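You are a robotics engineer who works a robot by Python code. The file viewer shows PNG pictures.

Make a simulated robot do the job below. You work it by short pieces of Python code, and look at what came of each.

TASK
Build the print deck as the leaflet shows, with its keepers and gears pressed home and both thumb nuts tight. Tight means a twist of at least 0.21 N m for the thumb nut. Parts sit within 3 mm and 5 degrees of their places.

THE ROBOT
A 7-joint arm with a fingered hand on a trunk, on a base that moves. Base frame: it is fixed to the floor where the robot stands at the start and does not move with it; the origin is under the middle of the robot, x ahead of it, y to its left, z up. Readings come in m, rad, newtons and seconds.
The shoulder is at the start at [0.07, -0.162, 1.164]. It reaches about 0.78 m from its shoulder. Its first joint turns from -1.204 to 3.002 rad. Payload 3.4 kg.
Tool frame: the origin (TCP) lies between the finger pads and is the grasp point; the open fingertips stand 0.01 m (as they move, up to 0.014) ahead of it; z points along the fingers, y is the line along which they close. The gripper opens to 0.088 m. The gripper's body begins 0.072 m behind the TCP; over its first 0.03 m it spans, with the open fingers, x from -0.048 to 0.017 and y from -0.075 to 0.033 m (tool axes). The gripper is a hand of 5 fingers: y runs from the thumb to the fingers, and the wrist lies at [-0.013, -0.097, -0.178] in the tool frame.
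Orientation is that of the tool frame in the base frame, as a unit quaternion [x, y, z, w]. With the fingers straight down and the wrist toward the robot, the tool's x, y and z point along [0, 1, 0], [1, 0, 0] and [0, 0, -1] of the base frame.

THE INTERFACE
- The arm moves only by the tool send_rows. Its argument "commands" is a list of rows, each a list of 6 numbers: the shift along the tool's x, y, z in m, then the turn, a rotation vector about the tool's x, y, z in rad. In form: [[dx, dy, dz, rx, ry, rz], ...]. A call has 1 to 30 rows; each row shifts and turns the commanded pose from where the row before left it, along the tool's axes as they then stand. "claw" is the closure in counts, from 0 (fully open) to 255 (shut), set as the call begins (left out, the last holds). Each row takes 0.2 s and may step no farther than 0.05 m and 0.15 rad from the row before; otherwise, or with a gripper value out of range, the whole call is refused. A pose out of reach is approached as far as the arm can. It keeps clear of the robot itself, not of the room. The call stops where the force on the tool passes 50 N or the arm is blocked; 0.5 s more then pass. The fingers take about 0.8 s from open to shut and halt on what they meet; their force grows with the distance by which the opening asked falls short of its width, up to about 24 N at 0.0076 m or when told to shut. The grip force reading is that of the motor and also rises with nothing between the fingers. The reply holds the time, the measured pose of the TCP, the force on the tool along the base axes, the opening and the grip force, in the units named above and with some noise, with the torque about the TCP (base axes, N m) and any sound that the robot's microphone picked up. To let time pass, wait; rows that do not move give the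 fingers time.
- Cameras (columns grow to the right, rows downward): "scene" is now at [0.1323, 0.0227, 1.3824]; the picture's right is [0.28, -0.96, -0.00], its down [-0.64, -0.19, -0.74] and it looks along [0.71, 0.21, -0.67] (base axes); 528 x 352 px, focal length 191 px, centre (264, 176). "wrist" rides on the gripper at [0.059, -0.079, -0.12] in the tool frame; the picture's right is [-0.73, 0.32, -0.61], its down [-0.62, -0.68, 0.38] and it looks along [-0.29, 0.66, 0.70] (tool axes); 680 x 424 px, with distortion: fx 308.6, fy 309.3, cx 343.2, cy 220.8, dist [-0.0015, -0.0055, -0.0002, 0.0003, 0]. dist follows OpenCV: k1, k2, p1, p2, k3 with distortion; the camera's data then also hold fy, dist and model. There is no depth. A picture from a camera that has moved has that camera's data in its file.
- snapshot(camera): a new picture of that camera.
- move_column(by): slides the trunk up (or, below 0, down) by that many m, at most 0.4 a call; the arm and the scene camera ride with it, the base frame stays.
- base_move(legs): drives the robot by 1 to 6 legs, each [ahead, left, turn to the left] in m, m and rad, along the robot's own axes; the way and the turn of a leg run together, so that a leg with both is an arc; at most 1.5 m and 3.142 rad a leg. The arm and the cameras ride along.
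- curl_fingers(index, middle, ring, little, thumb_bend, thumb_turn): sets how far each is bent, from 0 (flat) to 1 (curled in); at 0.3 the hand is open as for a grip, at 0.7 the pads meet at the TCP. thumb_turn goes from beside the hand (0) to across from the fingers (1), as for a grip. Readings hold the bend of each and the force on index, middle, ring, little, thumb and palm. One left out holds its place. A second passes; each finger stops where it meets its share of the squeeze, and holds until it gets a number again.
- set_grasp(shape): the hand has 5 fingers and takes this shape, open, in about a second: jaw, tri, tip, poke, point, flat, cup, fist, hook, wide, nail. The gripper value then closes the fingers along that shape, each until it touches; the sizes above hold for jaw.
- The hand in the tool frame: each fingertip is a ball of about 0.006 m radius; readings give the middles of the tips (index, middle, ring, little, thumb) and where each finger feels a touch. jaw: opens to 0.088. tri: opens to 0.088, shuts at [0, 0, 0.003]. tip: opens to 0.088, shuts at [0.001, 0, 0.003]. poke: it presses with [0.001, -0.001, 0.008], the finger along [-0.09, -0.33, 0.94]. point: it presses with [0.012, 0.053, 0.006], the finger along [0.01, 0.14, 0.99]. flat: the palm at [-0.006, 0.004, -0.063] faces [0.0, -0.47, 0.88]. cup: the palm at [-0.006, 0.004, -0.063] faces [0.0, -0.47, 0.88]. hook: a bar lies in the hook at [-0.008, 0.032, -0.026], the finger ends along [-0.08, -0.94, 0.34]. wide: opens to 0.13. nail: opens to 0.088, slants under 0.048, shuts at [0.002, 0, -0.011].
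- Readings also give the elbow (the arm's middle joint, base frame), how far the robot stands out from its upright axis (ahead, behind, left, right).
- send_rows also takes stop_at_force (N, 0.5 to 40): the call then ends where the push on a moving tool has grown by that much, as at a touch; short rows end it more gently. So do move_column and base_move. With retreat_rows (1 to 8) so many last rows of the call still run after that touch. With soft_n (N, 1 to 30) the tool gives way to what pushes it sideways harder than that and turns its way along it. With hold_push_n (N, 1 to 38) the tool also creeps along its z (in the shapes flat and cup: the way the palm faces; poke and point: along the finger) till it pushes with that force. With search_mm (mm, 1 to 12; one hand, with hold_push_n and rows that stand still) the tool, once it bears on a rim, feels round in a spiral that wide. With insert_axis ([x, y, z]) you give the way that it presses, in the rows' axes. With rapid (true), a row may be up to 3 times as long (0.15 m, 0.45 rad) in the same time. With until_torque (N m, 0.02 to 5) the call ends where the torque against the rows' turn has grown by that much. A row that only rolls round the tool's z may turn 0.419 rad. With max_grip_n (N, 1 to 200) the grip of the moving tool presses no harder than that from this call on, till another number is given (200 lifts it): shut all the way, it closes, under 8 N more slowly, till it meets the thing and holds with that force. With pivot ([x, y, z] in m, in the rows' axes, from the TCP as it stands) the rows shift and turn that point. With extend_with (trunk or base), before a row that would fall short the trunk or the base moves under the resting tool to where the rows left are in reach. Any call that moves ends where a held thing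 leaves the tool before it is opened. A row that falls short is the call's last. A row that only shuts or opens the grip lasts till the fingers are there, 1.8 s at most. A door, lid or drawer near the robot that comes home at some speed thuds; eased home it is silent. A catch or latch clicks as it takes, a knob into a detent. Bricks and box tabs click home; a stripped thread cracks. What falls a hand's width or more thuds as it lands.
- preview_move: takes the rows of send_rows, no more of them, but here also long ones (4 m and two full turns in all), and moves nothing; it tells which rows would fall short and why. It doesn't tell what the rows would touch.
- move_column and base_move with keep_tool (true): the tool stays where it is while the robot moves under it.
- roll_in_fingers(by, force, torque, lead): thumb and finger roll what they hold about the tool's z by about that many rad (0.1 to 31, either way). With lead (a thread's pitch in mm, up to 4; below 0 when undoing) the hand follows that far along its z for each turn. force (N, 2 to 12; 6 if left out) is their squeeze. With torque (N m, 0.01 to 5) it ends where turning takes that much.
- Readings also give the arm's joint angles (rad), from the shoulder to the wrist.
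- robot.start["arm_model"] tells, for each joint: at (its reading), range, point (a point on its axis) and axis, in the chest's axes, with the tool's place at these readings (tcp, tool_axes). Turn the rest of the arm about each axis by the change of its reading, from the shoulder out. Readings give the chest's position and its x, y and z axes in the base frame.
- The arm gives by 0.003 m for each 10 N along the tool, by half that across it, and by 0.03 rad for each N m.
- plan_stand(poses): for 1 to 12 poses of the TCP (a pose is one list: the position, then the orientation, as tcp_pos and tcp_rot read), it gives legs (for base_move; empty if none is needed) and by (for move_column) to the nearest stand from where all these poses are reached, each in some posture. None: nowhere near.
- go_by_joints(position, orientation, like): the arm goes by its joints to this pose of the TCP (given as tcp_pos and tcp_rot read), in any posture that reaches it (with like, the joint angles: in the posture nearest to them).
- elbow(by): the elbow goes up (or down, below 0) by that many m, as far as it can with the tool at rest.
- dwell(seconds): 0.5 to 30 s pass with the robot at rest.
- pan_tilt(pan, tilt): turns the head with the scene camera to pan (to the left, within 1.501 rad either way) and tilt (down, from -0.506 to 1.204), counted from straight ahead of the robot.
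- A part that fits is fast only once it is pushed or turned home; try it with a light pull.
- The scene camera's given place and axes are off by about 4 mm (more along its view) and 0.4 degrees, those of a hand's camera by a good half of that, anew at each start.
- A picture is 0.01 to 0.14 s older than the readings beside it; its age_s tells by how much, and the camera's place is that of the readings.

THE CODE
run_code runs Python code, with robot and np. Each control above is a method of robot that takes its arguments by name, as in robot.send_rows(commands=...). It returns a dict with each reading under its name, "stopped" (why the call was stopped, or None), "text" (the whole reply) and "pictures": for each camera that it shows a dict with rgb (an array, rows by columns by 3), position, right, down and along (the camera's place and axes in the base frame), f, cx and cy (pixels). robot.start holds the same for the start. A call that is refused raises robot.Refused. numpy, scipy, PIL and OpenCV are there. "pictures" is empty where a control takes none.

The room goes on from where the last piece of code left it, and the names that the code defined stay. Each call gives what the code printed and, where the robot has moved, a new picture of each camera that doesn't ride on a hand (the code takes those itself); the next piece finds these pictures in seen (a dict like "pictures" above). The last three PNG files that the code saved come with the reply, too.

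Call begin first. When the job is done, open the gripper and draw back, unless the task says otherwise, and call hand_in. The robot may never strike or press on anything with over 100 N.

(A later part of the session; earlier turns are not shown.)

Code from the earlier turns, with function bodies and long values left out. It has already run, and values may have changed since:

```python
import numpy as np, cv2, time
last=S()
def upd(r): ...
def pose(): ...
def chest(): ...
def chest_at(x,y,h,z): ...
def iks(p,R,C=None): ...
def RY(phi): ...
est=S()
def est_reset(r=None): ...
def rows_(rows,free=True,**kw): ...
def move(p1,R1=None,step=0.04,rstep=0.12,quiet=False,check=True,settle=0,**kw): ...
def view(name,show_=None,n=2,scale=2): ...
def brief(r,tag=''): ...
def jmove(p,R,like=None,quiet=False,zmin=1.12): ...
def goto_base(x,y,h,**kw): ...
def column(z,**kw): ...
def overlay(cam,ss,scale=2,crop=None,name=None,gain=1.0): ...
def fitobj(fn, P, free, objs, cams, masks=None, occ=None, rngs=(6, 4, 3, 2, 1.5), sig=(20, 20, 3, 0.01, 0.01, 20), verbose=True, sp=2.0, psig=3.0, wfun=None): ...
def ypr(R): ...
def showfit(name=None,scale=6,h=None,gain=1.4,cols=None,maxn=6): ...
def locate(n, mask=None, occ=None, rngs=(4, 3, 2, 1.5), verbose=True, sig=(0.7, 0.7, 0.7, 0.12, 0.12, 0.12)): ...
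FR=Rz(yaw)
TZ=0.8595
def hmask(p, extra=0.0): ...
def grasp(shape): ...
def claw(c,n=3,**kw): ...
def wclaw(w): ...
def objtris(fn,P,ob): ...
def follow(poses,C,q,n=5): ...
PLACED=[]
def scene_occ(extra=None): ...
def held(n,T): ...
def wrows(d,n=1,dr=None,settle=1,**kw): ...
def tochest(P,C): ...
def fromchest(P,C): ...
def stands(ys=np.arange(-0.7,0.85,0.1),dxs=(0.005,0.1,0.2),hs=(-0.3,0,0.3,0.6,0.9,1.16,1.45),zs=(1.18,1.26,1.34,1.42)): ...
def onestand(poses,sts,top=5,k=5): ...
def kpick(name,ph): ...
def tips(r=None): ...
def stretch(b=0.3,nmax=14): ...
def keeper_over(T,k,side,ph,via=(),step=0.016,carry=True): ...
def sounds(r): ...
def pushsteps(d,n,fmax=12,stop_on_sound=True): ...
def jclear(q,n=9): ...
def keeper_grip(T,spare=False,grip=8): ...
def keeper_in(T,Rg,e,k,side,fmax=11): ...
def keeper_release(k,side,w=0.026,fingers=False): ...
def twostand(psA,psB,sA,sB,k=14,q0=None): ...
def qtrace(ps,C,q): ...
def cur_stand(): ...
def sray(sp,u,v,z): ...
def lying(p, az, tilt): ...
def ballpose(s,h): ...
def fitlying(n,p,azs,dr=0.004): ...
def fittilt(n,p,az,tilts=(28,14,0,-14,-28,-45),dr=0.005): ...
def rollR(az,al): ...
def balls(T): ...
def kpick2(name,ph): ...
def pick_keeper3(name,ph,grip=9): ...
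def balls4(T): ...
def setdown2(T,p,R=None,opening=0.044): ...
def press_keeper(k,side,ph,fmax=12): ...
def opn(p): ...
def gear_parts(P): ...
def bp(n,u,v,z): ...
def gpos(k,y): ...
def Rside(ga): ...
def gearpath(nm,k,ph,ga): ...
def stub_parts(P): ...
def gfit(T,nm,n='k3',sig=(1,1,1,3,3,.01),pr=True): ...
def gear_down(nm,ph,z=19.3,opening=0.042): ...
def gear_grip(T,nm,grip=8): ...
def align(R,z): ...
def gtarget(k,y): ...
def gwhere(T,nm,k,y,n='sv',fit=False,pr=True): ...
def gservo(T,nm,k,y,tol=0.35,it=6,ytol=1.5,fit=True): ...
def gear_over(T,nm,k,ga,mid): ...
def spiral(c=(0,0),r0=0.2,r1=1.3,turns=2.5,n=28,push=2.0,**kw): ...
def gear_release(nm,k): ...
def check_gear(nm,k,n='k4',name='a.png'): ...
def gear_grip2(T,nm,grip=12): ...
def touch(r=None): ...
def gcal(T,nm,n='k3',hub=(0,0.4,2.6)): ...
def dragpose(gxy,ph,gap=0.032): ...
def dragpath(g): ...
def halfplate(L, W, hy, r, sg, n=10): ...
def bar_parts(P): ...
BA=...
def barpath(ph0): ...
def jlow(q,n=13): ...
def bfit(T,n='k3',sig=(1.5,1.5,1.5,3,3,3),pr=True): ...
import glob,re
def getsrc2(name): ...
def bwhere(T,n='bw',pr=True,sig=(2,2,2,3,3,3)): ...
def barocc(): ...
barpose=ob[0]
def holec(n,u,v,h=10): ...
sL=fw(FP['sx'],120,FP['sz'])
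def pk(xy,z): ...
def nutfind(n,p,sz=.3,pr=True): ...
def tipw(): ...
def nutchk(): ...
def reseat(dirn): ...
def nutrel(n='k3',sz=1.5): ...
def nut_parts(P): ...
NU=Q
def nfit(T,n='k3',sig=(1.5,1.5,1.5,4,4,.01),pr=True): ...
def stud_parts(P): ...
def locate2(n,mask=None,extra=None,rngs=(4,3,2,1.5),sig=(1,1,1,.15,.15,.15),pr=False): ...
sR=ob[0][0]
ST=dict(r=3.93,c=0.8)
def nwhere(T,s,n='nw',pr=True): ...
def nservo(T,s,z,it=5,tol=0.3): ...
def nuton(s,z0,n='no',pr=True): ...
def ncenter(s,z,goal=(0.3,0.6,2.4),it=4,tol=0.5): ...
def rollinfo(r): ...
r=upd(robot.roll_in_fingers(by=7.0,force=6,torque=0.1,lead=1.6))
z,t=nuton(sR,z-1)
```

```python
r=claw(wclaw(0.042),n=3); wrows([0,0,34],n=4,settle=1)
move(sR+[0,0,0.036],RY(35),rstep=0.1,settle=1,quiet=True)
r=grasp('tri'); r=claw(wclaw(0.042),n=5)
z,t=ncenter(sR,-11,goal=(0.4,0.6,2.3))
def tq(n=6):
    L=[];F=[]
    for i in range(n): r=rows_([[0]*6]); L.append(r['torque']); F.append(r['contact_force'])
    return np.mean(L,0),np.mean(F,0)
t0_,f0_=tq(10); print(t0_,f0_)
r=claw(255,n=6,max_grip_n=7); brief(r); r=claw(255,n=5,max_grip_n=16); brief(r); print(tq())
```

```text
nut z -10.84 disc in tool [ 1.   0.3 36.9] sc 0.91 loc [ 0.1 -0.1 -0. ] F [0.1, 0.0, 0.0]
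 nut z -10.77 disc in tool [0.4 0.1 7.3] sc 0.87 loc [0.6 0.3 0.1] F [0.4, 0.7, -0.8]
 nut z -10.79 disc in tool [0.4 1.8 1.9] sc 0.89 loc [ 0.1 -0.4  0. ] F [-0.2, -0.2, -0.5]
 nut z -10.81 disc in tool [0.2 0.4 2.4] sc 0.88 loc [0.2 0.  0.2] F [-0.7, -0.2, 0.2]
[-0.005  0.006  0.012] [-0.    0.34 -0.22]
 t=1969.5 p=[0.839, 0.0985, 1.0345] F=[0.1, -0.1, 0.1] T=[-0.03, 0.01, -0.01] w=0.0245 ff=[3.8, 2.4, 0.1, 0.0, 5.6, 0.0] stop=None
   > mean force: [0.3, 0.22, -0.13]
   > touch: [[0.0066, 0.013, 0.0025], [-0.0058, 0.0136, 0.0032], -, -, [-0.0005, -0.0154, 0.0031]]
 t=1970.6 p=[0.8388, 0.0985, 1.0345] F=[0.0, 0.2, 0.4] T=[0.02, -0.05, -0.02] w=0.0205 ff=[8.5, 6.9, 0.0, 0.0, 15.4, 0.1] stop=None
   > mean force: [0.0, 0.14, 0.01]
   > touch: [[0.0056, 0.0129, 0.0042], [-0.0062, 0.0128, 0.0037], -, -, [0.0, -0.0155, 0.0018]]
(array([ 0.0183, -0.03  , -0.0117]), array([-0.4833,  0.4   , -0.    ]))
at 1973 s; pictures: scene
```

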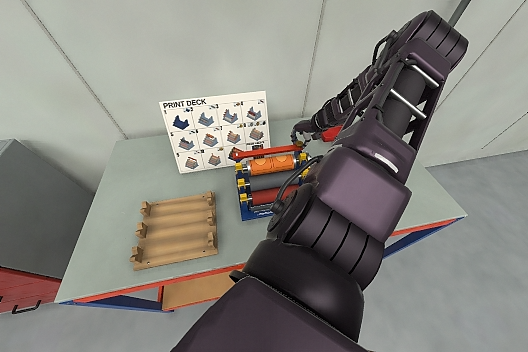

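```python
def tighten(goal=0.27,n=22,da=0.04):
    for i in range(n):
        r=rows_([[0,0,0,0,0,da],[0]*6,[0]*6]); s=[a for a in r['text'].split('\n') if 'sound' in a or 'heard' in a]
        t,f=tq(5); r=last.r
        print(i,'phi',round(ypr(pose()[1])[2]-90,1),'tq',t.round(3),'F',f.round(1),r['finger forces'],tips(),s)
        if abs(t[2])>goal or s or np.abs(f).max()>6: break
    return t
t=tighten(n=12)
```

```text
0 phi 32.8 tq [0.012 0.004 0.032] F [-0.3  3.1 -0.4] [8.4, 6.9, 0.0, 0.0, 14.3, 0.1] [[7.9, 15.4, 3.9], [-7.5, 16.0, 3.5], [-1.0, -19.3, 2.4]] []
1 phi 30.9 tq [ 0.014 -0.002  0.05 ] F [-0.9  2.1 -0. ] [9.5, 6.3, 0.0, 0.0, 15.0, 0.0] [[7.9, 16.0, 3.2], [-7.5, 16.0, 3.5], [0.6, -19.9, 2.5]] []
2 phi 28.8 tq [ 0.028 -0.004  0.144] F [-2.   2.1 -1.3] [9.6, 5.3, 0.0, 0.1, 14.8, 0.0] [[8.8, 16.7, 4.3], [-7.5, 16.0, 3.5], [-0.3, -19.4, 2.1]] []
3 phi 26.2 tq [-0.002  0.006  0.178] F [-0.3  2.  -0.2] [10.7, 5.8, 0.0, 0.1, 14.5, 0.1] [[8.8, 16.7, 4.3], [-7.5, 16.0, 3.5], [-0.3, -19.4, 2.1]] []
4 phi 24.0 tq [ 0.02  -0.024  0.162] F [-0.6  0.4 -0.2] [10.4, 5.7, 0.1, 0.0, 15.1, 0.0] [[8.8, 16.7, 4.3], [-5.9, 15.4, 2.5], [-0.3, -19.4, 2.1]] []
5 phi 21.9 tq [-0.004 -0.01   0.178] F [-0.8  0.5 -0.6] [11.2, 5.7, 0.0, 0.0, 16.0, 0.0] [[7.5, 16.5, 2.9], [-5.9, 15.4, 2.5], [1.7, -19.4, 1.7]] []
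6 phi 19.6 tq [ 0.    -0.002  0.198] F [-1.1  0.2 -2.6] [10.8, 5.4, 0.0, 0.0, 16.0, 0.1] [[7.5, 16.5, 2.9], [-5.9, 15.4, 2.5], [1.7, -19.4, 1.7]] []
7 phi 17.0 tq [ 0.01  -0.024  0.21 ] F [ 0.9 -0.  -0.1] [10.5, 6.9, 0.0, 0.0, 15.0, 0.0] [[7.5, 16.5, 2.9], [-7.5, 16.1, 2.9], [-0.4, -18.7, 2.2]] []
8 phi 15.0 tq [-0.004  0.018  0.222] F [-1.6  0.7 -2.9] [10.6, 5.9, 0.0, 0.0, 15.6, 0.0] [[7.5, 16.5, 2.9], [-7.5, 16.1, 2.9], [-0.4, -18.7, 2.2]] []
9 phi 12.8 tq [-0.002  0.006  0.216] F [-1.5  0.4 -3.4] [10.4, 5.7, 0.0, 0.0, 15.8, 0.0] [[7.5, 16.5, 2.9], [-7.5, 16.1, 2.9], [-0.4, -18.7, 2.2]] []
10 phi 10.7 tq [0.006 0.    0.236] F [-1.7  0.5 -3.3] [10.3, 5.6, 0.1, 0.1, 16.0, 0.1] [[7.5, 16.5, 2.9], [-7.5, 16.1, 2.9], [-0.4, -18.7, 2.2]] []
11 phi 8.1 tq [-0.002  0.006  0.244] F [-1.4  0.1 -3.3] [9.9, 6.3, 0.0, 0.0, 15.9, 0.1] [[6.5, 16.0, 4.3], [-7.5, 16.1, 2.9], [0.6, -18.7, 2.2]] []
at 2001 s; pictures: scene
```

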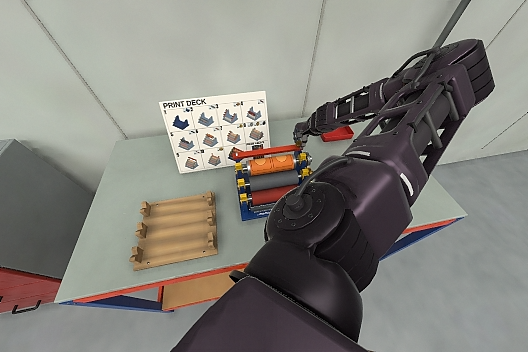

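```python
wrows([-0.3,0,-0.6],n=1,settle=1)
t=tighten(goal=0.275,n=5); print(tq(12))
```

```text
0 phi 6.0 tq [ 0.012 -0.008  0.24 ] F [-0.3  0.9 -0.3] [9.8, 6.8, 0.0, 0.0, 15.4, 0.0] [[6.8, 15.7, 3.1], [-7.5, 16.1, 2.9], [-0.5, -19.1, 1.4]] []
1 phi 3.2 tq [ 0.032 -0.012  0.248] F [-0.1  2.3 -0.2] [10.2, 6.9, 0.0, 0.2, 15.8, 0.1] [[7.6, 15.7, 3.9], [-7.5, 16.1, 2.9], [-1.2, -19.0, 1.4]] []
2 phi 1.3 tq [ 0.038 -0.018  0.262] F [ 0.2  0.8 -0.3] [9.9, 6.9, 0.1, 0.1, 16.1, 0.0] [[7.6, 15.7, 3.9], [-7.5, 16.1, 2.9], [0.2, -18.9, 2.1]] []
3 phi -0.7 tq [-0.004  0.     0.27 ] F [-0.3  0.1  0.1] [10.0, 7.0, 0.1, 0.1, 16.4, 0.0] [[7.6, 15.7, 3.9], [-7.5, 16.1, 2.9], [0.2, -18.9, 2.1]] []
4 phi -3.2 tq [ 0.012 -0.02   0.29 ] F [ 0.2 -0.2 -0. ] [10.3, 6.9, 0.0, 0.0, 16.1, 0.1] [[7.6, 15.7, 3.9], [-7.5, 16.1, 2.9], [0.2, -18.9, 2.1]] []
(array([ 0.0133, -0.0142,  0.285 ]), array([ 0.1667, -0.075 ,  0.05  ]))
at 2016 s; pictures: scene
```

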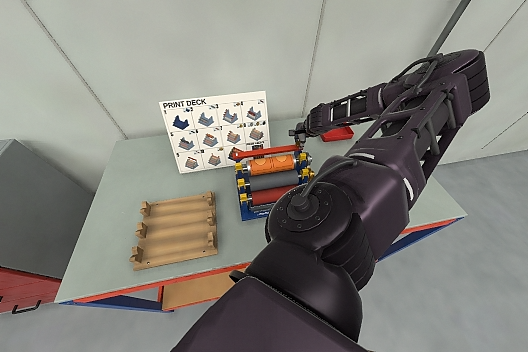

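```python
r=claw(wclaw(0.042),n=4,max_grip_n=200); brief(r); print(tq(12))
wrows([0,0,40],n=4,settle=2); z,t=nuton(sR,-11); print(locate.d); view('k3','a.png')
nA=np.array([0.578,0.2356,TZ])
for ph in (0,30,60,90,-30):
  psA=[(nA+[0,0,0.2],RY(ph)),(nA+[0,0,0.05],RY(ph)),(nA+[0,0,0.012],RY(ph))]
  sts=stands(ys=np.arange(0.1,0.65,0.1),dxs=(0.005,0.1,0.2),hs=(0.3,0.6,0.9,1.16),zs=(1.26,1.34))
  print(ph,onestand(psA,sts,top=3))
psL=[(sL+[0,0,0.05],RY(45)),(sL+[0,0,0.01],RY(45)),(sL+[0,0,0.0],RY(0)),(sL+[0,0,0.0],RY(-45))]
for a in onestand(psL,stands(ys=np.arange(0.3,0.7,0.05),dxs=(0.005,),hs=(0.6,0.9,1.16),zs=(1.26,1.34,1.42)),top=6): print('L',a)
```

```text
t=2018.7 p=[0.8395, 0.0982, 1.0347] F=[0.0, -1.1, 0.3] T=[-0.02, -0.01, 0.01] w=0.042 ff=[0.0, 0.0, 0.0, 0.0, 0.0, 0.0] stop=None
   > mean force: [0.07, 0.01, -0.08]
(array([-0.0075,  0.0033,  0.0108]), array([0.2917, 0.2083, 0.1333]))
 nut z -10.75 disc in tool [-0.2 -1.9 42.4] sc 0.84 loc [ 2.1  0.1 -0.3] F [0.8, -0.1, -0.1]
[ 2.1195  0.0644 -0.3192 -0.0334  0.0835 -0.0114]
0 [(0.66, (0.013, 0.6, 0.3, 1.26), [0.06, 1.82, -0.43, 1.65, 1.52, -0.59, 0.46]), (0.6, (0.013, 0.6, 0.6, 1.34), [0.4, 1.97, -1.38, 1.6, 1.97, -0.05, 0.17]), (0.59, (0.017, 0.4, 0.6, 1.34), [-0.05, 1.87, -0.64, 2.07, 0.6, -0.69, 1.72])]
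30 [(0.63, (0.113, 0.6, 0.3, 1.34), [0.11, 1.93, -0.98, 1.74, -0.06, 0.27, 1.66]), (0.55, (0.113, 0.6, 0.3, 1.26), [0.54, 2.02, -1.07, 1.8, -0.73, 0.49, 2.33]), (0.53, (0.02, 0.3, 0.3, 1.34), [1.24, 1.11, -1.51, 1.89, 0.92, -0.88, 0.77])]
60 [(0.8, (0.02, 0.3, 0.6, 1.34), [0.33, 1.55, -0.68, 1.85, 1.6, -0.61, -0.23]), (0.69, (0.022, 0.2, 0.9, 1.34), [1.01, 1.75, -1.48, 1.97, 1.34, -0.47, 0.2]), (0.68, (0.022, 0.2, 0.6, 1.34), [1.07, 1.31, -1.34, 1.87, 1.27, -0.73, 0.18])]
90 [(0.67, (0.21, 0.5, 0.3, 1.34), [0.32, 1.88, -1.02, 1.96, -0.6, 0.74, 1.37]), (0.66, (0.117, 0.4, 0.6, 1.34), [0.36, 1.91, -1.11, 1.9, -0.46, 0.62, 1.43]), (0.65, (0.024, 0.1, 1.16, 1.34), [0.05, 1.92, -0.87, 1.77, -0.18, 0.34, 1.64])]
-30 [(0.57, (0.013, 0.6, 0.6, 1.34), [0.1, 2.0, -1.12, 1.73, 0.72, -0.41, 1.97]), (0.56, (0.015, 0.5, 0.6, 1.34), [-0.14, 2.0, -0.75, 1.97, 0.69, -0.71, 2.15]), (0.52, (0.113, 0.6, 0.3, 1.26), [0.37, 2.05, -0.86, 2.14, 0.93, -0.8, 1.59])]
L (0.57, (0.208, 0.6, 0.9, 1.34), [0.85, 2.0, -1.75, 1.24, -0.05, 0.68, 1.62])
L (0.55, (0.209, 0.55, 0.9, 1.34), [0.9, 2.02, -1.67, 1.42, -0.32, 0.54, 1.89])
L (0.46, (0.207, 0.65, 0.9, 1.34), [0.82, 1.93, -1.89, 0.98, 0.17, 0.88, 1.45])
L (0.37, (0.211, 0.45, 1.16, 1.34), [0.87, 2.2, -1.82, 1.61, -0.06, 0.34, 1.77])
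L (0.37, (0.21, 0.5, 1.16, 1.34), [0.83, 2.19, -1.93, 1.48, 0.24, 0.5, 1.47])
L (0.36, (0.209, 0.55, 1.16, 1.34), [0.9, 2.18, -2.07, 1.3, 0.3, 0.67, 1.39])
at 2024 s; pictures: scene, a.png
```

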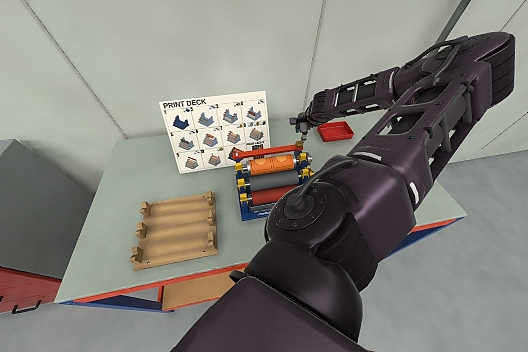

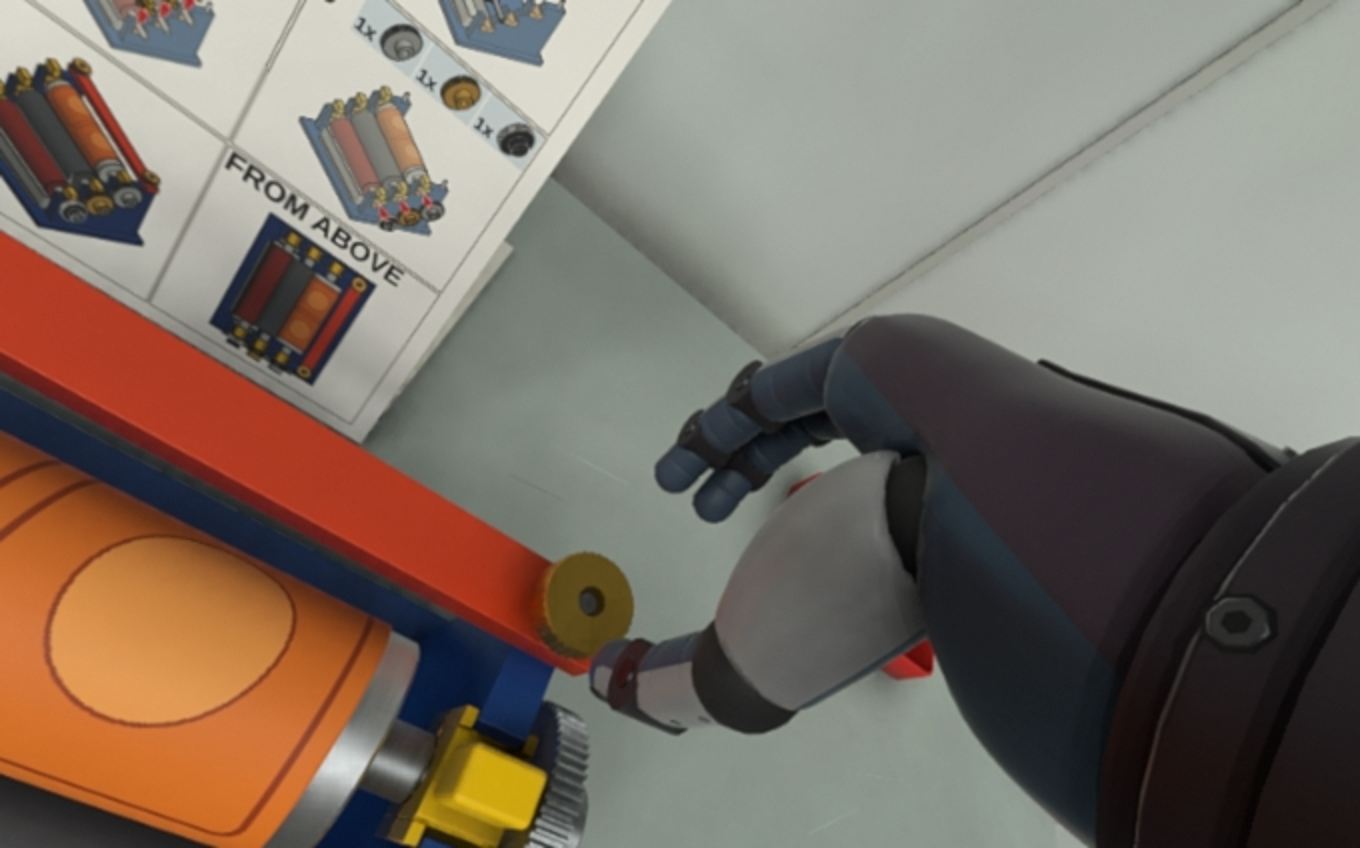

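```python
q0=np.array(last.r['joint angles']); print(q0)
res=[]
for ph in (35,50,65):
  psA=[(nA+[0,0,0.12],RY(ph)),(nA+[0,0,0.012],RY(ph)),(nA+[0,0,0.12],RY(ph))]
  for x in (0.0,0.05,0.1):
    for y in (0.4,0.5,0.58):
      for h in (0.6,0.9):
        for zc in (1.2,1.28):
          q,m,ps=twostand(psA,psL,(x,y,h,zc),(0.208,0.58,0.9,1.34),k=6,q0=q0)
          if q is not None and m>0.3: res.append((m,ph,(x,y,h,zc),q.round(2).tolist()))
res.sort(reverse=True)
for a in res[:14]: print(a)
```

```text
[ 0.913  2.053 -1.59   1.827  0.911 -0.529  1.312]
(0.56, 65, (0.0, 0.4, 0.6, 1.2), [0.11, 1.88, -0.65, 1.62, -0.56, 0.64, 1.98])
(0.55, 65, (0.05, 0.5, 0.6, 1.2), [0.6, 1.99, -1.25, 1.59, -0.38, 0.78, 1.63])
(0.55, 50, (0.0, 0.5, 0.6, 1.2), [0.61, 1.91, -1.16, 1.5, -0.56, 0.68, 2.0])
(0.54, 50, (0.05, 0.58, 0.6, 1.2), [0.83, 2.02, -1.49, 1.43, -0.37, 0.81, 1.7])
(0.52, 65, (0.0, 0.5, 0.6, 1.2), [0.41, 1.86, -1.0, 1.35, -0.41, 0.89, 1.67])
(0.52, 50, (0.0, 0.4, 0.6, 1.2), [0.29, 1.89, -0.79, 1.76, -0.87, 0.47, 2.47])
(0.49, 50, (0.0, 0.58, 0.6, 1.2), [0.73, 1.87, -1.32, 1.18, -0.41, 0.91, 1.74])
(0.48, 35, (0.1, 0.4, 0.6, 1.28), [0.19, 1.97, -1.13, 2.18, -0.18, -0.25, 1.9])
(0.46, 65, (0.05, 0.4, 0.6, 1.2), [0.64, 1.91, -1.09, 1.85, -0.82, 0.62, 2.18])
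(0.45, 65, (0.1, 0.58, 0.6, 1.2), [0.88, 2.09, -1.56, 1.49, -0.36, 0.96, 1.44])
(0.45, 65, (0.1, 0.5, 0.6, 1.2), [0.78, 2.12, -1.43, 1.79, -0.44, 0.72, 1.64])
(0.45, 65, (0.0, 0.4, 0.9, 1.2), [0.93, 2.11, -1.55, 1.61, -0.5, 0.71, 1.83])
(0.43, 65, (0.05, 0.4, 0.6, 1.28), [-0.05, 1.88, -0.8, 1.77, -0.15, 0.35, 1.51])
(0.4, 50, (0.1, 0.58, 0.6, 1.2), [0.94, 2.17, -1.61, 1.62, -0.42, 0.76, 1.69])
at 2024 s; pictures: none, as the robot has not moved
```

```python
move([0.83,0.098,1.11],RY(60),rstep=0.12); 
goto_base(0.05,0.5,0.6)
move([0.565,0.22,1.06],RY(65))
column(1.20)
print(last.r['joint angles'],last.r['elbow']); view('A1','a.png')
```

```text
t=2026.3 p=[0.831, 0.0975, 1.1078] F=[0.8, 0.2, -0.1] T=[-0.02, 0.01, 0.05] w=0.042 ff=[0.1, 0.0, 0.0, 0.0, 0.0, 0.0] stop=None
   err mm [ 1.  -0.5 -2.2] deg [-0.23 -0.41 -0.27] q [-0.117, 2.107, -1.319, 1.417, 0.754, 0.859, 0.984]
base [0.0559, 0.4954, 0.595] [0.5821, 0.128, 1.1091] None
 t=2030.5 p=[0.5634, 0.2196, 1.0611] F=[-0.1, -0.6, 0.1] T=[0.0, 0.0, 0.01] w=0.042 ff=[0.1, 0.0, 0.0, 0.1, 0.0, 0.0] stop=None
   err mm [-1.6 -0.4  1.1] deg [ 0.09 -0.14  0.18] q [-0.173, 2.051, -1.098, 1.599, 0.56, 0.742, 0.803]
column [0.0548, 0.494, 1.1996] [0.5632, 0.2189, 0.9232] None
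[-0.183, 2.058, -1.096, 1.602, 0.574, 0.747, 0.796] [0.3905, 0.1877, 1.3172]
at 2033 s; pictures: scene, a.png
```

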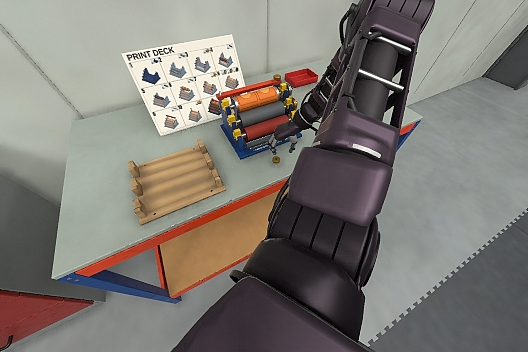

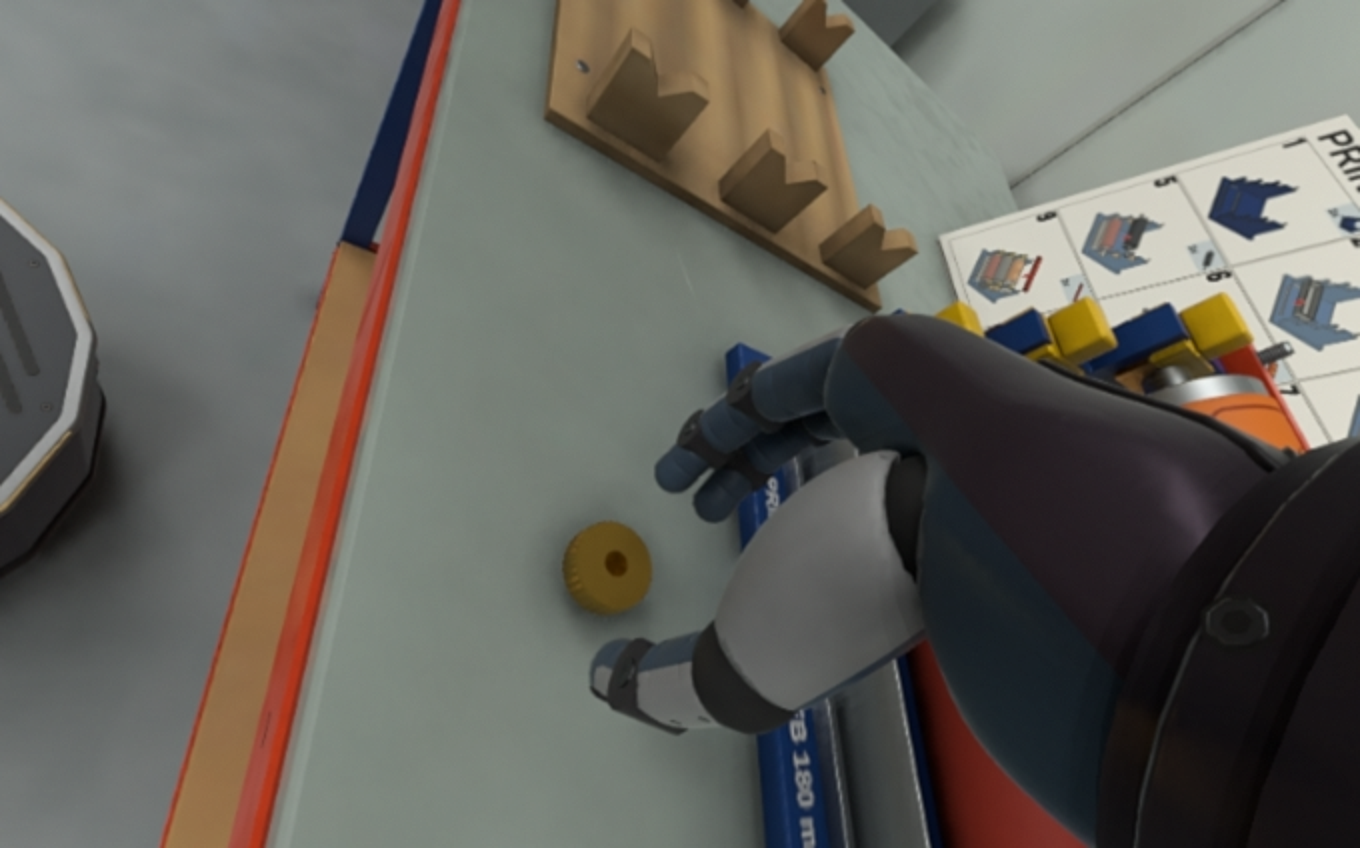

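```python
h=bp('A1',616,563,TZ+0.0147); nB=nutfind('A1',[h[0],h[1],TZ])
r=claw(wclaw(0.046),n=3)
move(np.r_[nB[:2],TZ+0.030],RY(65),step=0.012,settle=3,quiet=True); c,t=nutrel(sz=.5); nB=c*[1,1,0]+[0,0,TZ]
wrows(est.R@np.array([t[0]-0.4,t[1]-0.5,t[2]-16]),n=3,settle=3); c,t=nutrel(sz=.5)
for i in range(3):
    d=t-np.array([0.4,0.5,12.0])
    if np.abs(d).max()<0.6: break
    wrows(est.R@d*(0.8 if np.abs(d).max()<2 else 1),n=2,settle=3); c,t=nutrel(sz=.5)
view('k3','a.png')
```

```text
nut [0.5775 0.2338 0.8595] score 0.78
 nut [0.5775 0.234  0.8597] in tool [-0.5 -0.2 29.7] score 0.77 [0.3, 0.1, -0.1]
 nut [0.5771 0.234  0.8602] in tool [ 1.2  0.7 15.4] score 0.83 [-0.4, 0.8, -0.1]
 nut [0.5774 0.2343 0.8603] in tool [ 1.   0.7 11.9] score 0.82 [-0.2, -0.1, 0.1]
 nut [0.5768 0.2339 0.8605] in tool [ 0.   0.3 11.5] score 0.82 [0.0, 0.9, -0.3]
at 2039 s; pictures: scene, a.png
```

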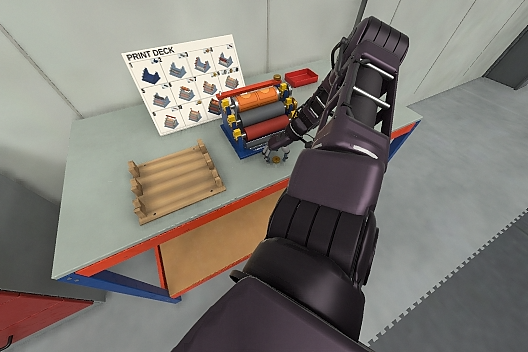

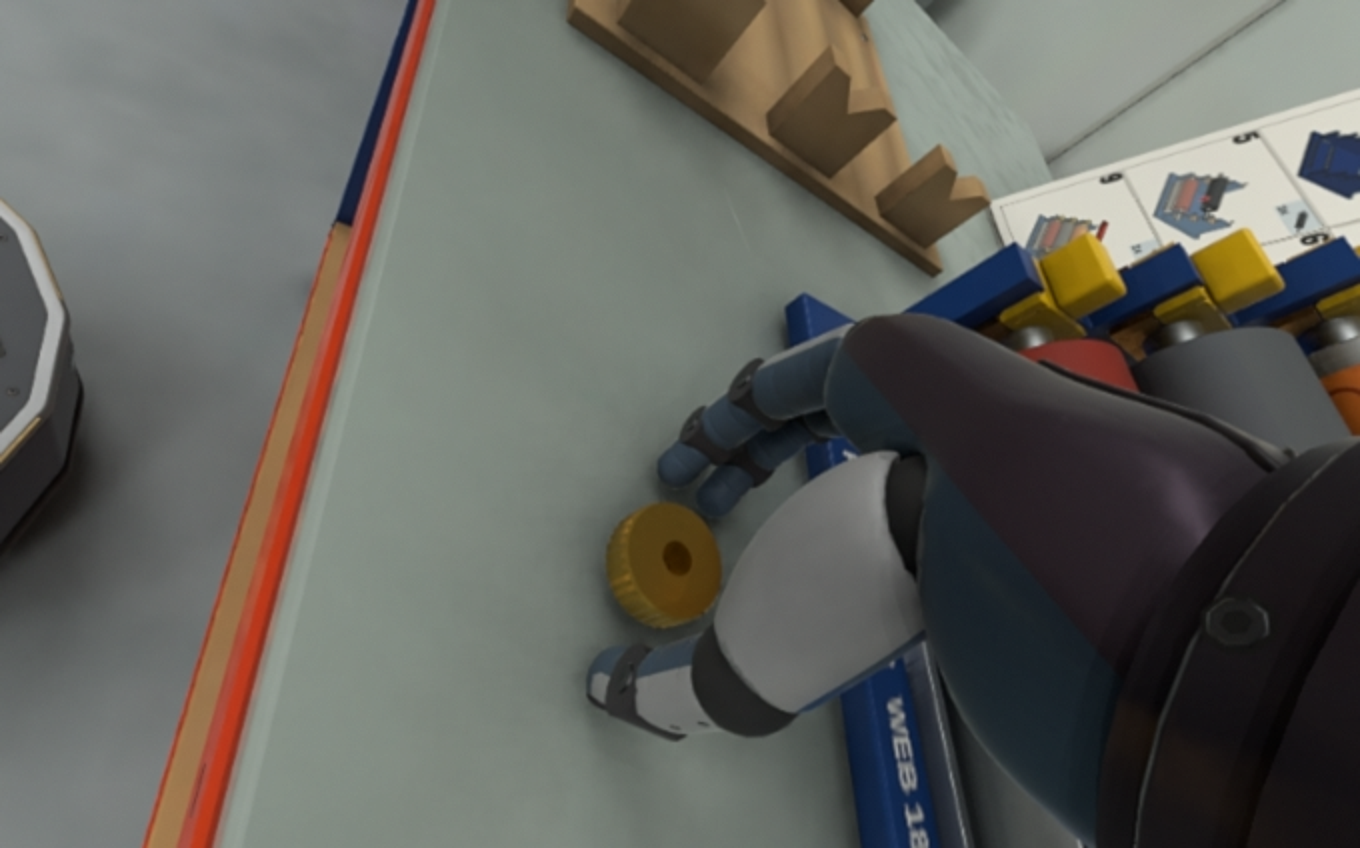

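```python
r=claw(255,n=8,max_grip_n=5); brief(r)
T=(np.array([0,0,0.012]),np.diag([1.,-1,-1])); T=nfit(T)
if fitobj.score>0.75 and r['finger forces'][4]>2:
    r=claw(255,n=3,max_grip_n=6.5); T=nfit(T)
    wrows([0,0,6],n=2,settle=3); T=nfit(T); brief(last.r)
showfit('a.png',scale=8)
```

```text
t=2041.3 p=[0.5775, 0.2347, 0.8725] F=[0.1, 0.2, 0.7] T=[0.02, 0.05, 0.0] w=0.0208 ff=[3.2, 1.2, 0.0, 0.0, 5.2, 0.0] stop=None
   > mean force: [-0.14, 0.07, 0.12]
   > touch: [[0.0064, 0.0111, 0.0035], [-0.0068, 0.0105, 0.0025], -, -, [-0.0001, -0.0171, 0.0033]]
 nut [-1.2 -1.5 12.2] tilt [1.1 0.5] score 0.77 [3.2, 1.2, 0.0, 0.0, 5.2, 0.0] 0.0208
 nut [-1.  -1.3 12.2] tilt [-0.  -0.7] score 0.74 [3.8, 2.1, 0.1, 0.0, 6.5, 0.0] 0.0203
 nut [-1.1 -1.2 12.4] tilt [ 1. -1.] score 0.76 [3.9, 2.1, 0.0, 0.0, 6.4, 0.1] 0.0202
 t=2043.1 p=[0.5781, 0.2333, 0.8776] F=[0.1, 0.3, -0.9] T=[-0.05, 0.02, 0.02] w=0.0202 ff=[3.9, 2.1, 0.0, 0.0, 6.4, 0.1] stop=None
   > mean force: [-0.34, 0.2, -0.48]
   > touch: [[0.0057, 0.0104, 0.0037], [-0.0066, 0.011, 0.0037], -, -, [0.0001, -0.0169, 0.0024]]
at 2043 s; pictures: scene, a.png
```

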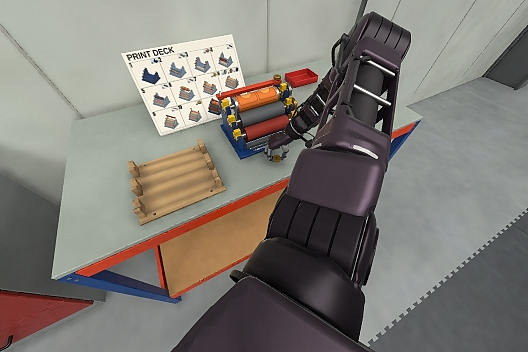

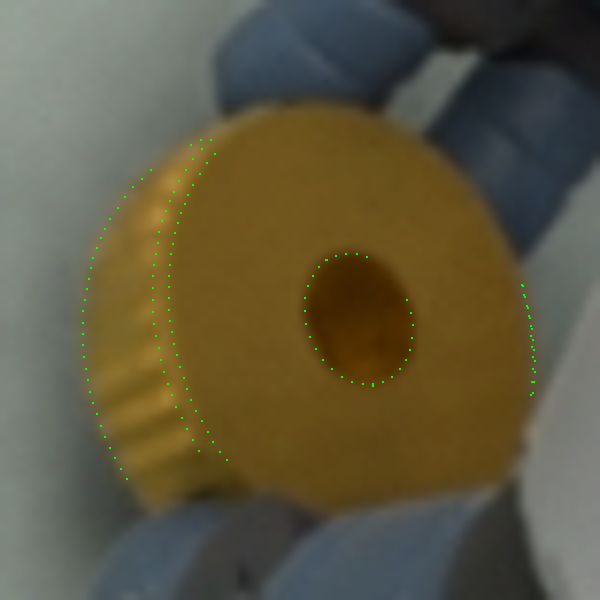

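```python
wrows([0,0,75],n=8,settle=1); T=nfit(T)
column(1.34,stop_at_force=15); T=nfit(T)
CB=chest_at(0.206,0.58,0.9,1.34); P=fromchest(tochest((sL+[0,0,0.06],RY(50)),CB),chest()); print(P[0],ypr(P[1]))
ph=ypr(P[1])[2]-90
move(P[0],RY(ph),step=0.015,rstep=0.06,settle=1); T=nfit(T)
psL=[(sL+[0,0,0.01],RY(50)),(sL+[0,0,0.0],RY(0)),(sL+[0,0,0.0],RY(-45))]
qs,el,m=iks(est.p,est.R); ok=(qs[:,1]>0)&(np.abs(qs[:,4])<2.2)&(qs[:,2]<0.3)&(qs[:,6]>0)&(qs[:,0]>-0.4)&(qs[:,0]<1.4)
for a,b_,c in list(zip(qs[ok],el[ok],m[ok]))[::2]:
    Cc=chest(); ps=[(est.p,est.R)]+[fromchest(tochest(P_,CB),Cc) for P_ in psL]
    mm,qq=follow(ps,Cc,a); print(a.round(2),b_.round(3),round(c,2),'->',round(mm,2),qq.round(2))
```

```text
nut [-0.8 -1.1 12.1] tilt [0.3 0.1] score 0.74 [4.5, 2.3, 0.0, 0.0, 7.2, 0.0] 0.0212
column [0.0568, 0.4931, 1.3388] [0.5776, 0.2362, 1.093] None
 nut [-0.5 -1.4 11.2] tilt [ 0.9 -0.5] score 0.74 [4.4, 2.0, 0.0, 0.0, 6.7, 0.0] 0.0218
[0.5824 0.0777 1.0905] [180.    -0.16 122.75]
 t=2057.0 p=[0.5808, 0.0766, 1.092] F=[-0.4, 0.4, -1.0] T=[0.01, -0.03, 0.04] w=0.0214 ff=[4.8, 2.2, 0.0, 0.1, 6.5, 0.1] stop=None
   > touch: [[0.0059, 0.0118, 0.004], [-0.006, 0.0115, 0.0033], -, -, [0.0, -0.0174, 0.0024]]
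   err mm [-1.6 -1.1  1.5] deg [-0.21 -0.15 -0.29] q [-0.072, 2.014, -1.44, 1.276, 0.829, 0.862, 1.058]
 nut [-0.9 -1.9 11.4] tilt [2.8 0.9] score 0.85 [4.8, 2.2, 0.0, 0.1, 6.5, 0.1] 0.0214
[-0.3   2.03 -1.38  1.27  1.02  0.96  0.98] [0.4   0.181 1.442] 0.46 -> 0.03 [-1.05  2.34 -0.92  1.69  2.83  0.24  1.06]
[-0.09  2.01 -1.43  1.27  0.83  0.87  1.06] [0.38  0.166 1.443] 0.55 -> 0.03 [-1.05  2.34 -0.92  1.69  2.83  0.24  1.06]
[ 0.14  2.   -1.49  1.27  0.62  0.79  1.17] [0.36 0.15 1.44] 0.56 -> 0.34 [ 1.39  1.92 -1.94  1.69  0.83 -1.07  1.82]
[ 0.37  2.   -1.55  1.27  0.39  0.74  1.31] [0.34  0.136 1.432] 0.57 -> 0.42 [ 1.11  1.89 -1.77  1.69  0.87 -0.99  1.91]
[ 0.6   2.   -1.61  1.27  0.13  0.71  1.48] [0.322 0.124 1.421] 0.57 -> 0.56 [ 0.63  1.89 -1.47  1.69  0.91 -0.85  2.04]
[ 0.82  2.   -1.67  1.27 -0.13  0.71  1.65] [0.305 0.113 1.406] 0.56 -> 0.56 [ 0.1   1.93 -1.16  1.69  0.94 -0.69  2.22]
[ 1.05  2.02 -1.73  1.27 -0.39  0.74  1.81] [0.29  0.105 1.387] 0.55 -> 0.47 [-0.38  2.04 -0.96  1.69  0.9  -0.48  2.51]
[ 1.26  2.03 -1.77  1.27 -0.62  0.79  1.95] [0.277 0.099 1.366] 0.53 -> 0.12 [-0.67  2.15 -0.9   1.69  0.71 -0.32  2.89]
at 2057 s; pictures: scene
```

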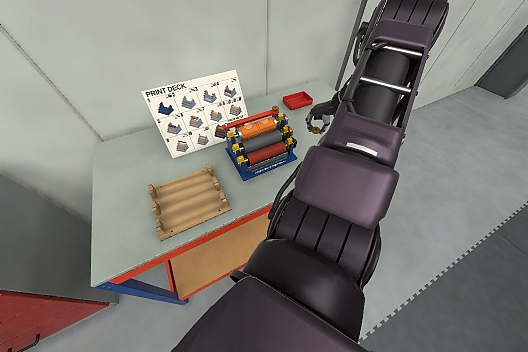

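```python
jmove(est.p,est.R,like=[0.8,2.0,-1.67,1.27,-0.11,0.71,1.63]); T=nfit(T)
goto_base(0.20,0.575,0.9,stop_at_force=15); T=nfit(T); view('L1','a.png'); print(last.r['joint angles']); showfit('b.png',scale=8)
```

```text
jmove t=2059.0 p=[0.5815, 0.0761, 1.092] F=[-0.3, 0.0, -0.5] T=[0.01, 0.01, 0.0] w=0.0211 ff=[4.6, 2.4, 0.1, 0.0, 6.5, 0.0] stop=None
   > touch: [[0.0054, 0.0115, 0.0042], [-0.0061, 0.0116, 0.0033], -, -, [-0.0019, -0.0168, 0.0027]]
   q [0.782, 1.993, -1.674, 1.264, -0.068, 0.702, 1.6] want [ 0.8   2.   -1.67  1.27 -0.11  0.71  1.63]
 nut [-1.6 -1.8 11.7] tilt [3.2 0.7] score 0.81 [4.6, 2.4, 0.1, 0.0, 6.5, 0.0] 0.0211
base [0.1981, 0.5809, 0.902] [0.828, 0.3361, 1.0908] None
 nut [-1.  -1.9 11.6] tilt [0.7 1.6] score 0.88 [4.8, 1.9, 0.1, 0.0, 6.2, 0.0] 0.0205
[0.78, 1.995, -1.672, 1.267, -0.068, 0.698, 1.599]
at 2066 s; pictures: scene, a.png, b.png
```

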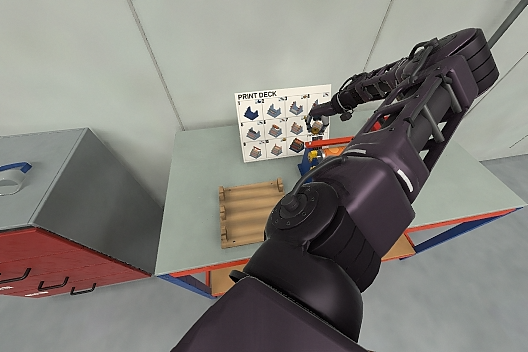

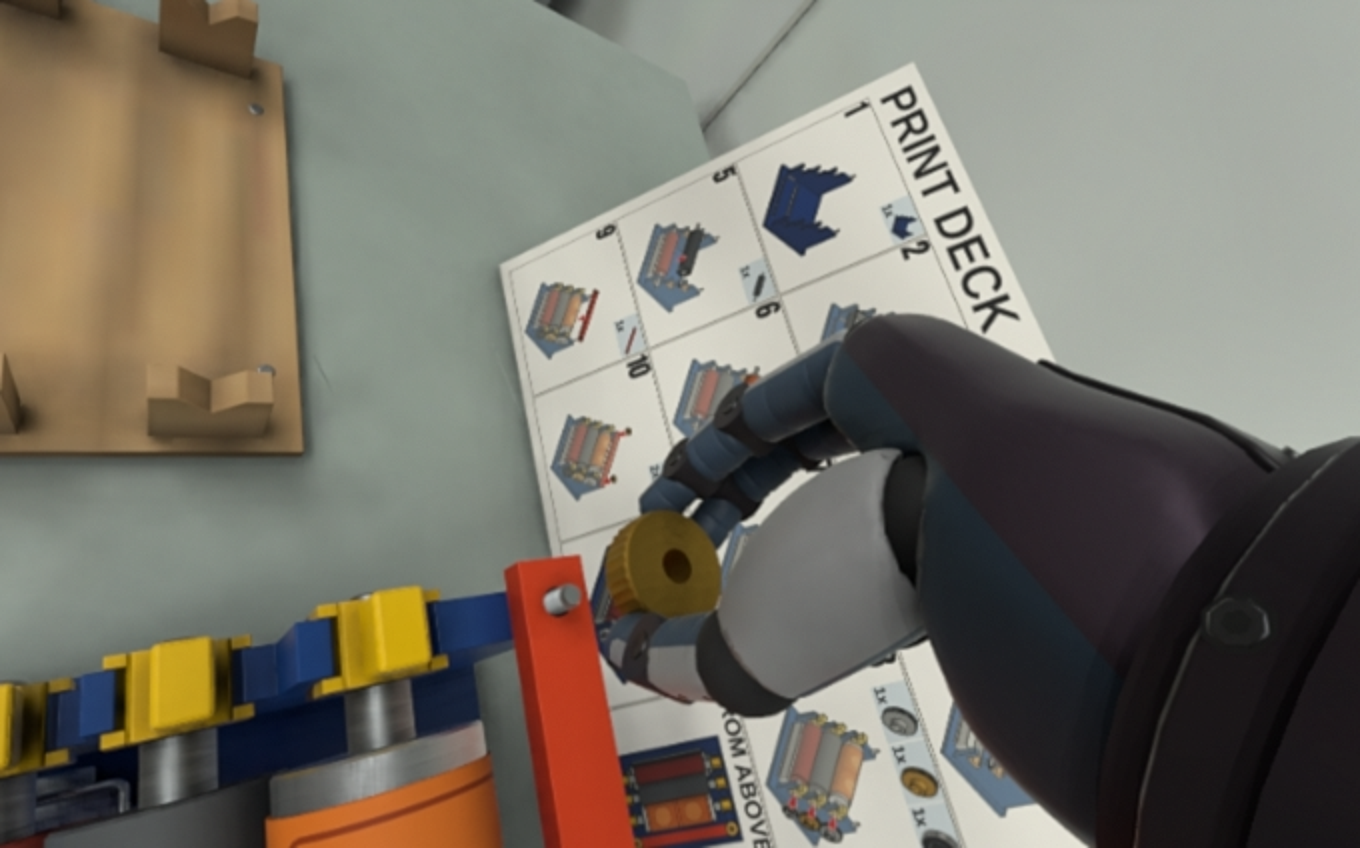

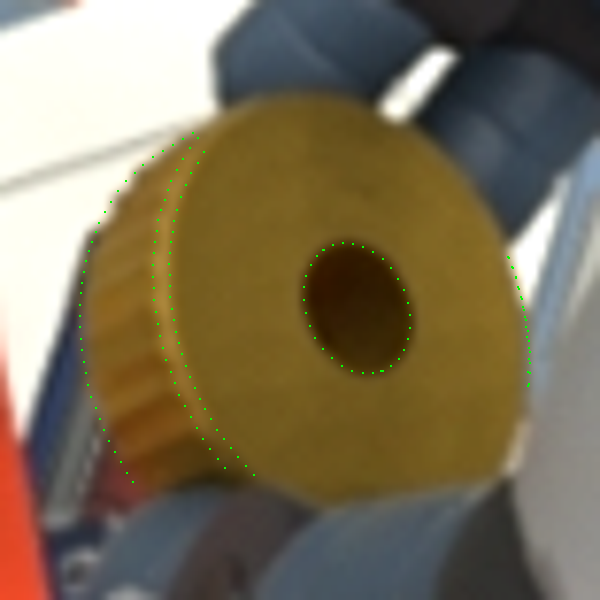

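```python
PLACED.append((nut_parts,NU,(sR+[0,0,-0.0108],np.eye(3))))
move(sL+[0,0,0.026]-RY(50)@T[0],RY(50),step=0.01,settle=3); T=nfit(T,'L2')
cs=[];ms=[]
for n in ('L1','L2'):
    m=hmask(n,0.001); c=locate(n,m,occ=scene_occ(objtris(nut_parts,NU,held(n,T))),sig=(1,1,1,.15,.15,.15)); cs.append(c); ms.append(m)
_,ob=fitobj(bar_parts,BA,[],[barpose],cs,ms,sig=(.5,.5,.3,.01,.01,.01),rngs=(3,2,1.5)); print('bar shift',fitobj.x.round(2))
cs=[];ms=[]
for n in ('B1','L1','L2'):
    m=hmask(n,0.001); ex=objtris(nut_parts,NU,held(n,T)) if n[0]=='L' else None
    cs.append(locate2(n,m,extra=ex,pr=True)); ms.append(m)
Q,ob=fitobj(stud_parts,ST,[],[(sL,np.eye(3))],cs,ms,sig=(1,1,1,.01,.01,.01),rngs=(3,2,1.5,1.5),sp=1.2,occ=objtris(bar_parts,BA,barpose))
print(FR.T@(ob[0][0]-sL)*1000,fitobj.sd); showfit('a.png',scale=16,h=18)
```

```text
t=2066.8 p=[0.8324, 0.3402, 1.0707] F=[0.2, -0.1, -1.8] T=[0.0, 0.02, 0.05] w=0.0212 ff=[4.4, 2.6, 0.1, 0.0, 6.7, 0.0] stop=None
   > mean force: [-0.15, 0.21, -0.63]
   > touch: [[0.0046, 0.0123, 0.0043], [-0.006, 0.012, 0.0031], -, -, [-0.0002, -0.0173, 0.0029]]
   err mm [ 0.2 -0.6 -0.3] deg [ 0.03 -0.25  0.01] q [0.81, 1.944, -1.721, 1.237, -0.038, 0.677, 1.567]
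 nut [-1.8 -0.8 12.7] tilt [ 3.  -0.3] score 0.96 [4.4, 2.6, 0.1, 0.0, 6.7, 0.0] 0.0212
 locate L1 [-0.3  -0.39  0.06 -0.08 -0.02  0.03] n 297 med 0.52
 locate L2 [-0.65 -0.74 -0.58 -0.   -0.11  0.13] n 414 med 0.68
 fit score 0.89 [(118, 0.18), (102, 0.24)] {}
bar shift [-0.51 -0.03 -0.08 -0.   -0.    0.  ]
 locate B1 [ 0.12  0.16 -0.08 -0.02  0.14 -0.03] n 367 med 0.1
 locate L1 [-0.05 -0.48  0.46 -0.03  0.01  0.01] n 355 med 0.4
 locate L2 [-0.25 -0.81  0.09 -0.03 -0.01  0.1 ] n 423 med 0.51
 fit score 0.82 [(157, 0.32), (96, 0.28), (104, 0.3)] {}
[0.5999 0.1161 0.051 ] [0.1869 0.111  0.3439 0.01   0.01   0.01  ]
at 2067 s; pictures: scene, a.png
```

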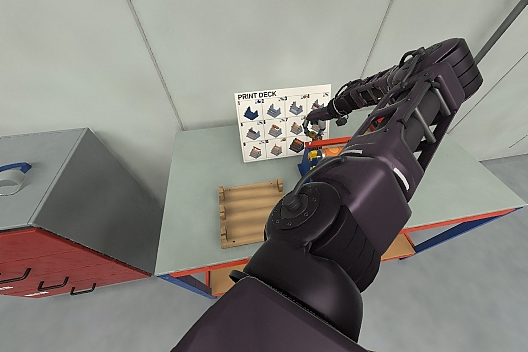

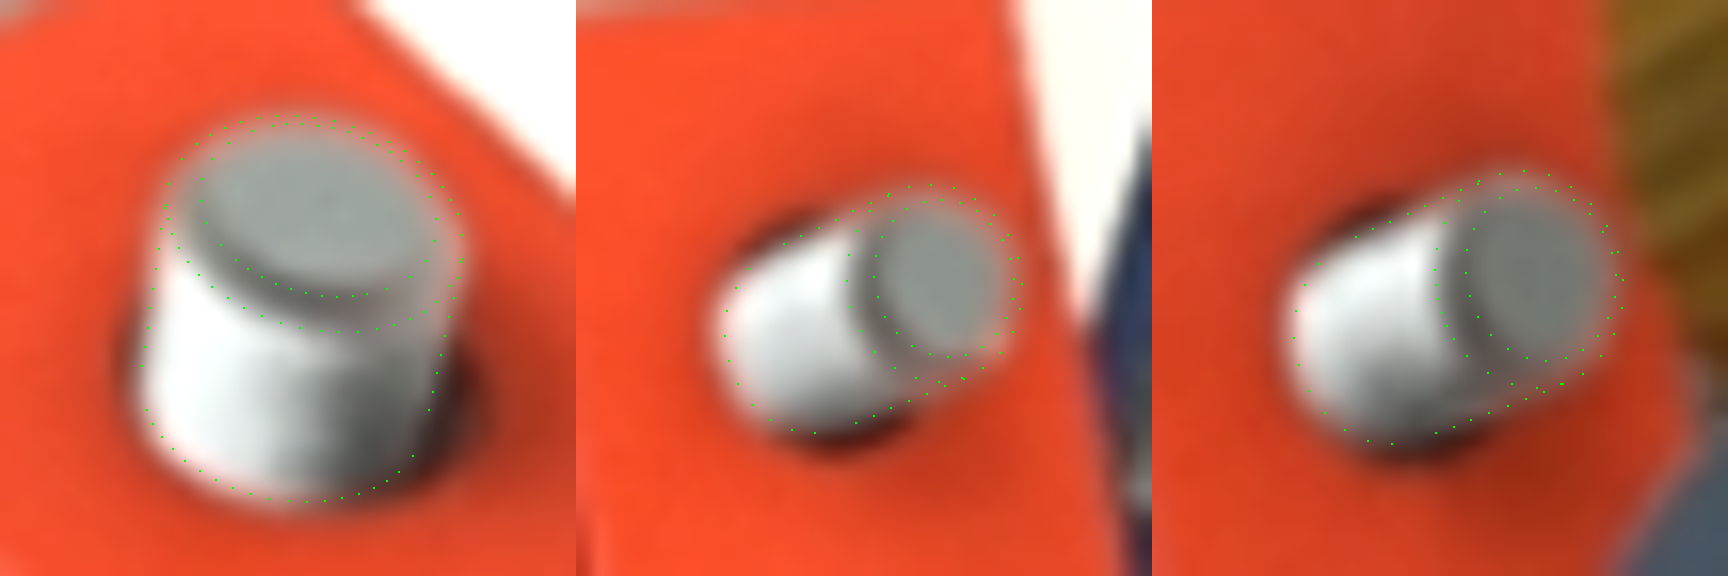

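```python
sL=ob[0][0]
T,e,tl=nservo(T,sL,9,it=2); T,e2,tl2=nwhere(T,sL); tl=(tl+tl2)/2
dr=np.array([tl[1],-tl[0],0.]); print('level by',dr)
d=-np.cross(np.radians(dr),est.R@T[0])*1000; wrows(d,n=2,dr=dr,settle=2)
T,e,tl=nservo(T,sL,2.5,it=4)
overlay(nwhere.c,[locate.s,nwhere.SS[0][2]],5,crop=(200,200,420,380),name='a.png')
```

```text
off [ 0.11 -0.76 24.91] tilt [-2.6  1.8] sc 0.95 T [-1.8 -0.8 12.6] loc [-0.3 -0.8  0.2] F [-0.15, 0.21, -0.63] [4.4, 2.6, 0.1, 0.0, 6.7, 0.0]
 off [-0.73 -0.72 10.61] tilt [-2.4  2.4] sc 0.92 T [-1.6 -1.3 12.2] loc [-0.8 -0.2  0.4] F [-0.01, -0.48, -0.74] [4.5, 2.6, 0.0, 0.0, 6.8, 0.1]
 off [-0.84 -0.74 10.73] tilt [-2.2  2.4] sc 0.92 T [-1.5 -1.4 12. ] loc [-0.8 -0.2  0.4] F [-0.01, -0.48, -0.74] [4.5, 2.6, 0.0, 0.0, 6.8, 0.1]
level by [2.3965 2.2989 0.    ]
 off [-0.64 -0.69 11.03] tilt [ 0.3 -0.1] sc 0.96 T [-1.5 -1.4 12. ] loc [-0.1  0.   0.6] F [0.12, 0.05, -0.53] [4.4, 2.6, 0.0, 0.0, 6.7, 0.1]
 off [-0.39  0.11  3.33] tilt [1.6 0.7] sc 0.94 T [-1.2 -2.  11.2] loc [-0.  -0.1  0.3] F [-0.17, 0.1, -0.86] [4.6, 2.5, 0.0, 0.0, 6.7, 0.0]
 off [0.04 0.77 1.86] tilt [1.3 0.6] sc 0.93 T [-1.3 -1.7 11.5] loc [-0.3 -0.1  0.6] F [0.19, 0.07, -0.32] [4.6, 2.5, 0.0, 0.0, 6.8, 0.1]
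 off [-0.17  0.59  2.88] tilt [1.5 0.5] sc 0.93 T [-1.2 -1.7 11.5] loc [-0.1  0.4  0.9] F [0.03, -0.37, -0.65] [4.7, 2.5, 0.0, 0.0, 6.6, 0.1]
at 2072 s; pictures: scene, a.png
```

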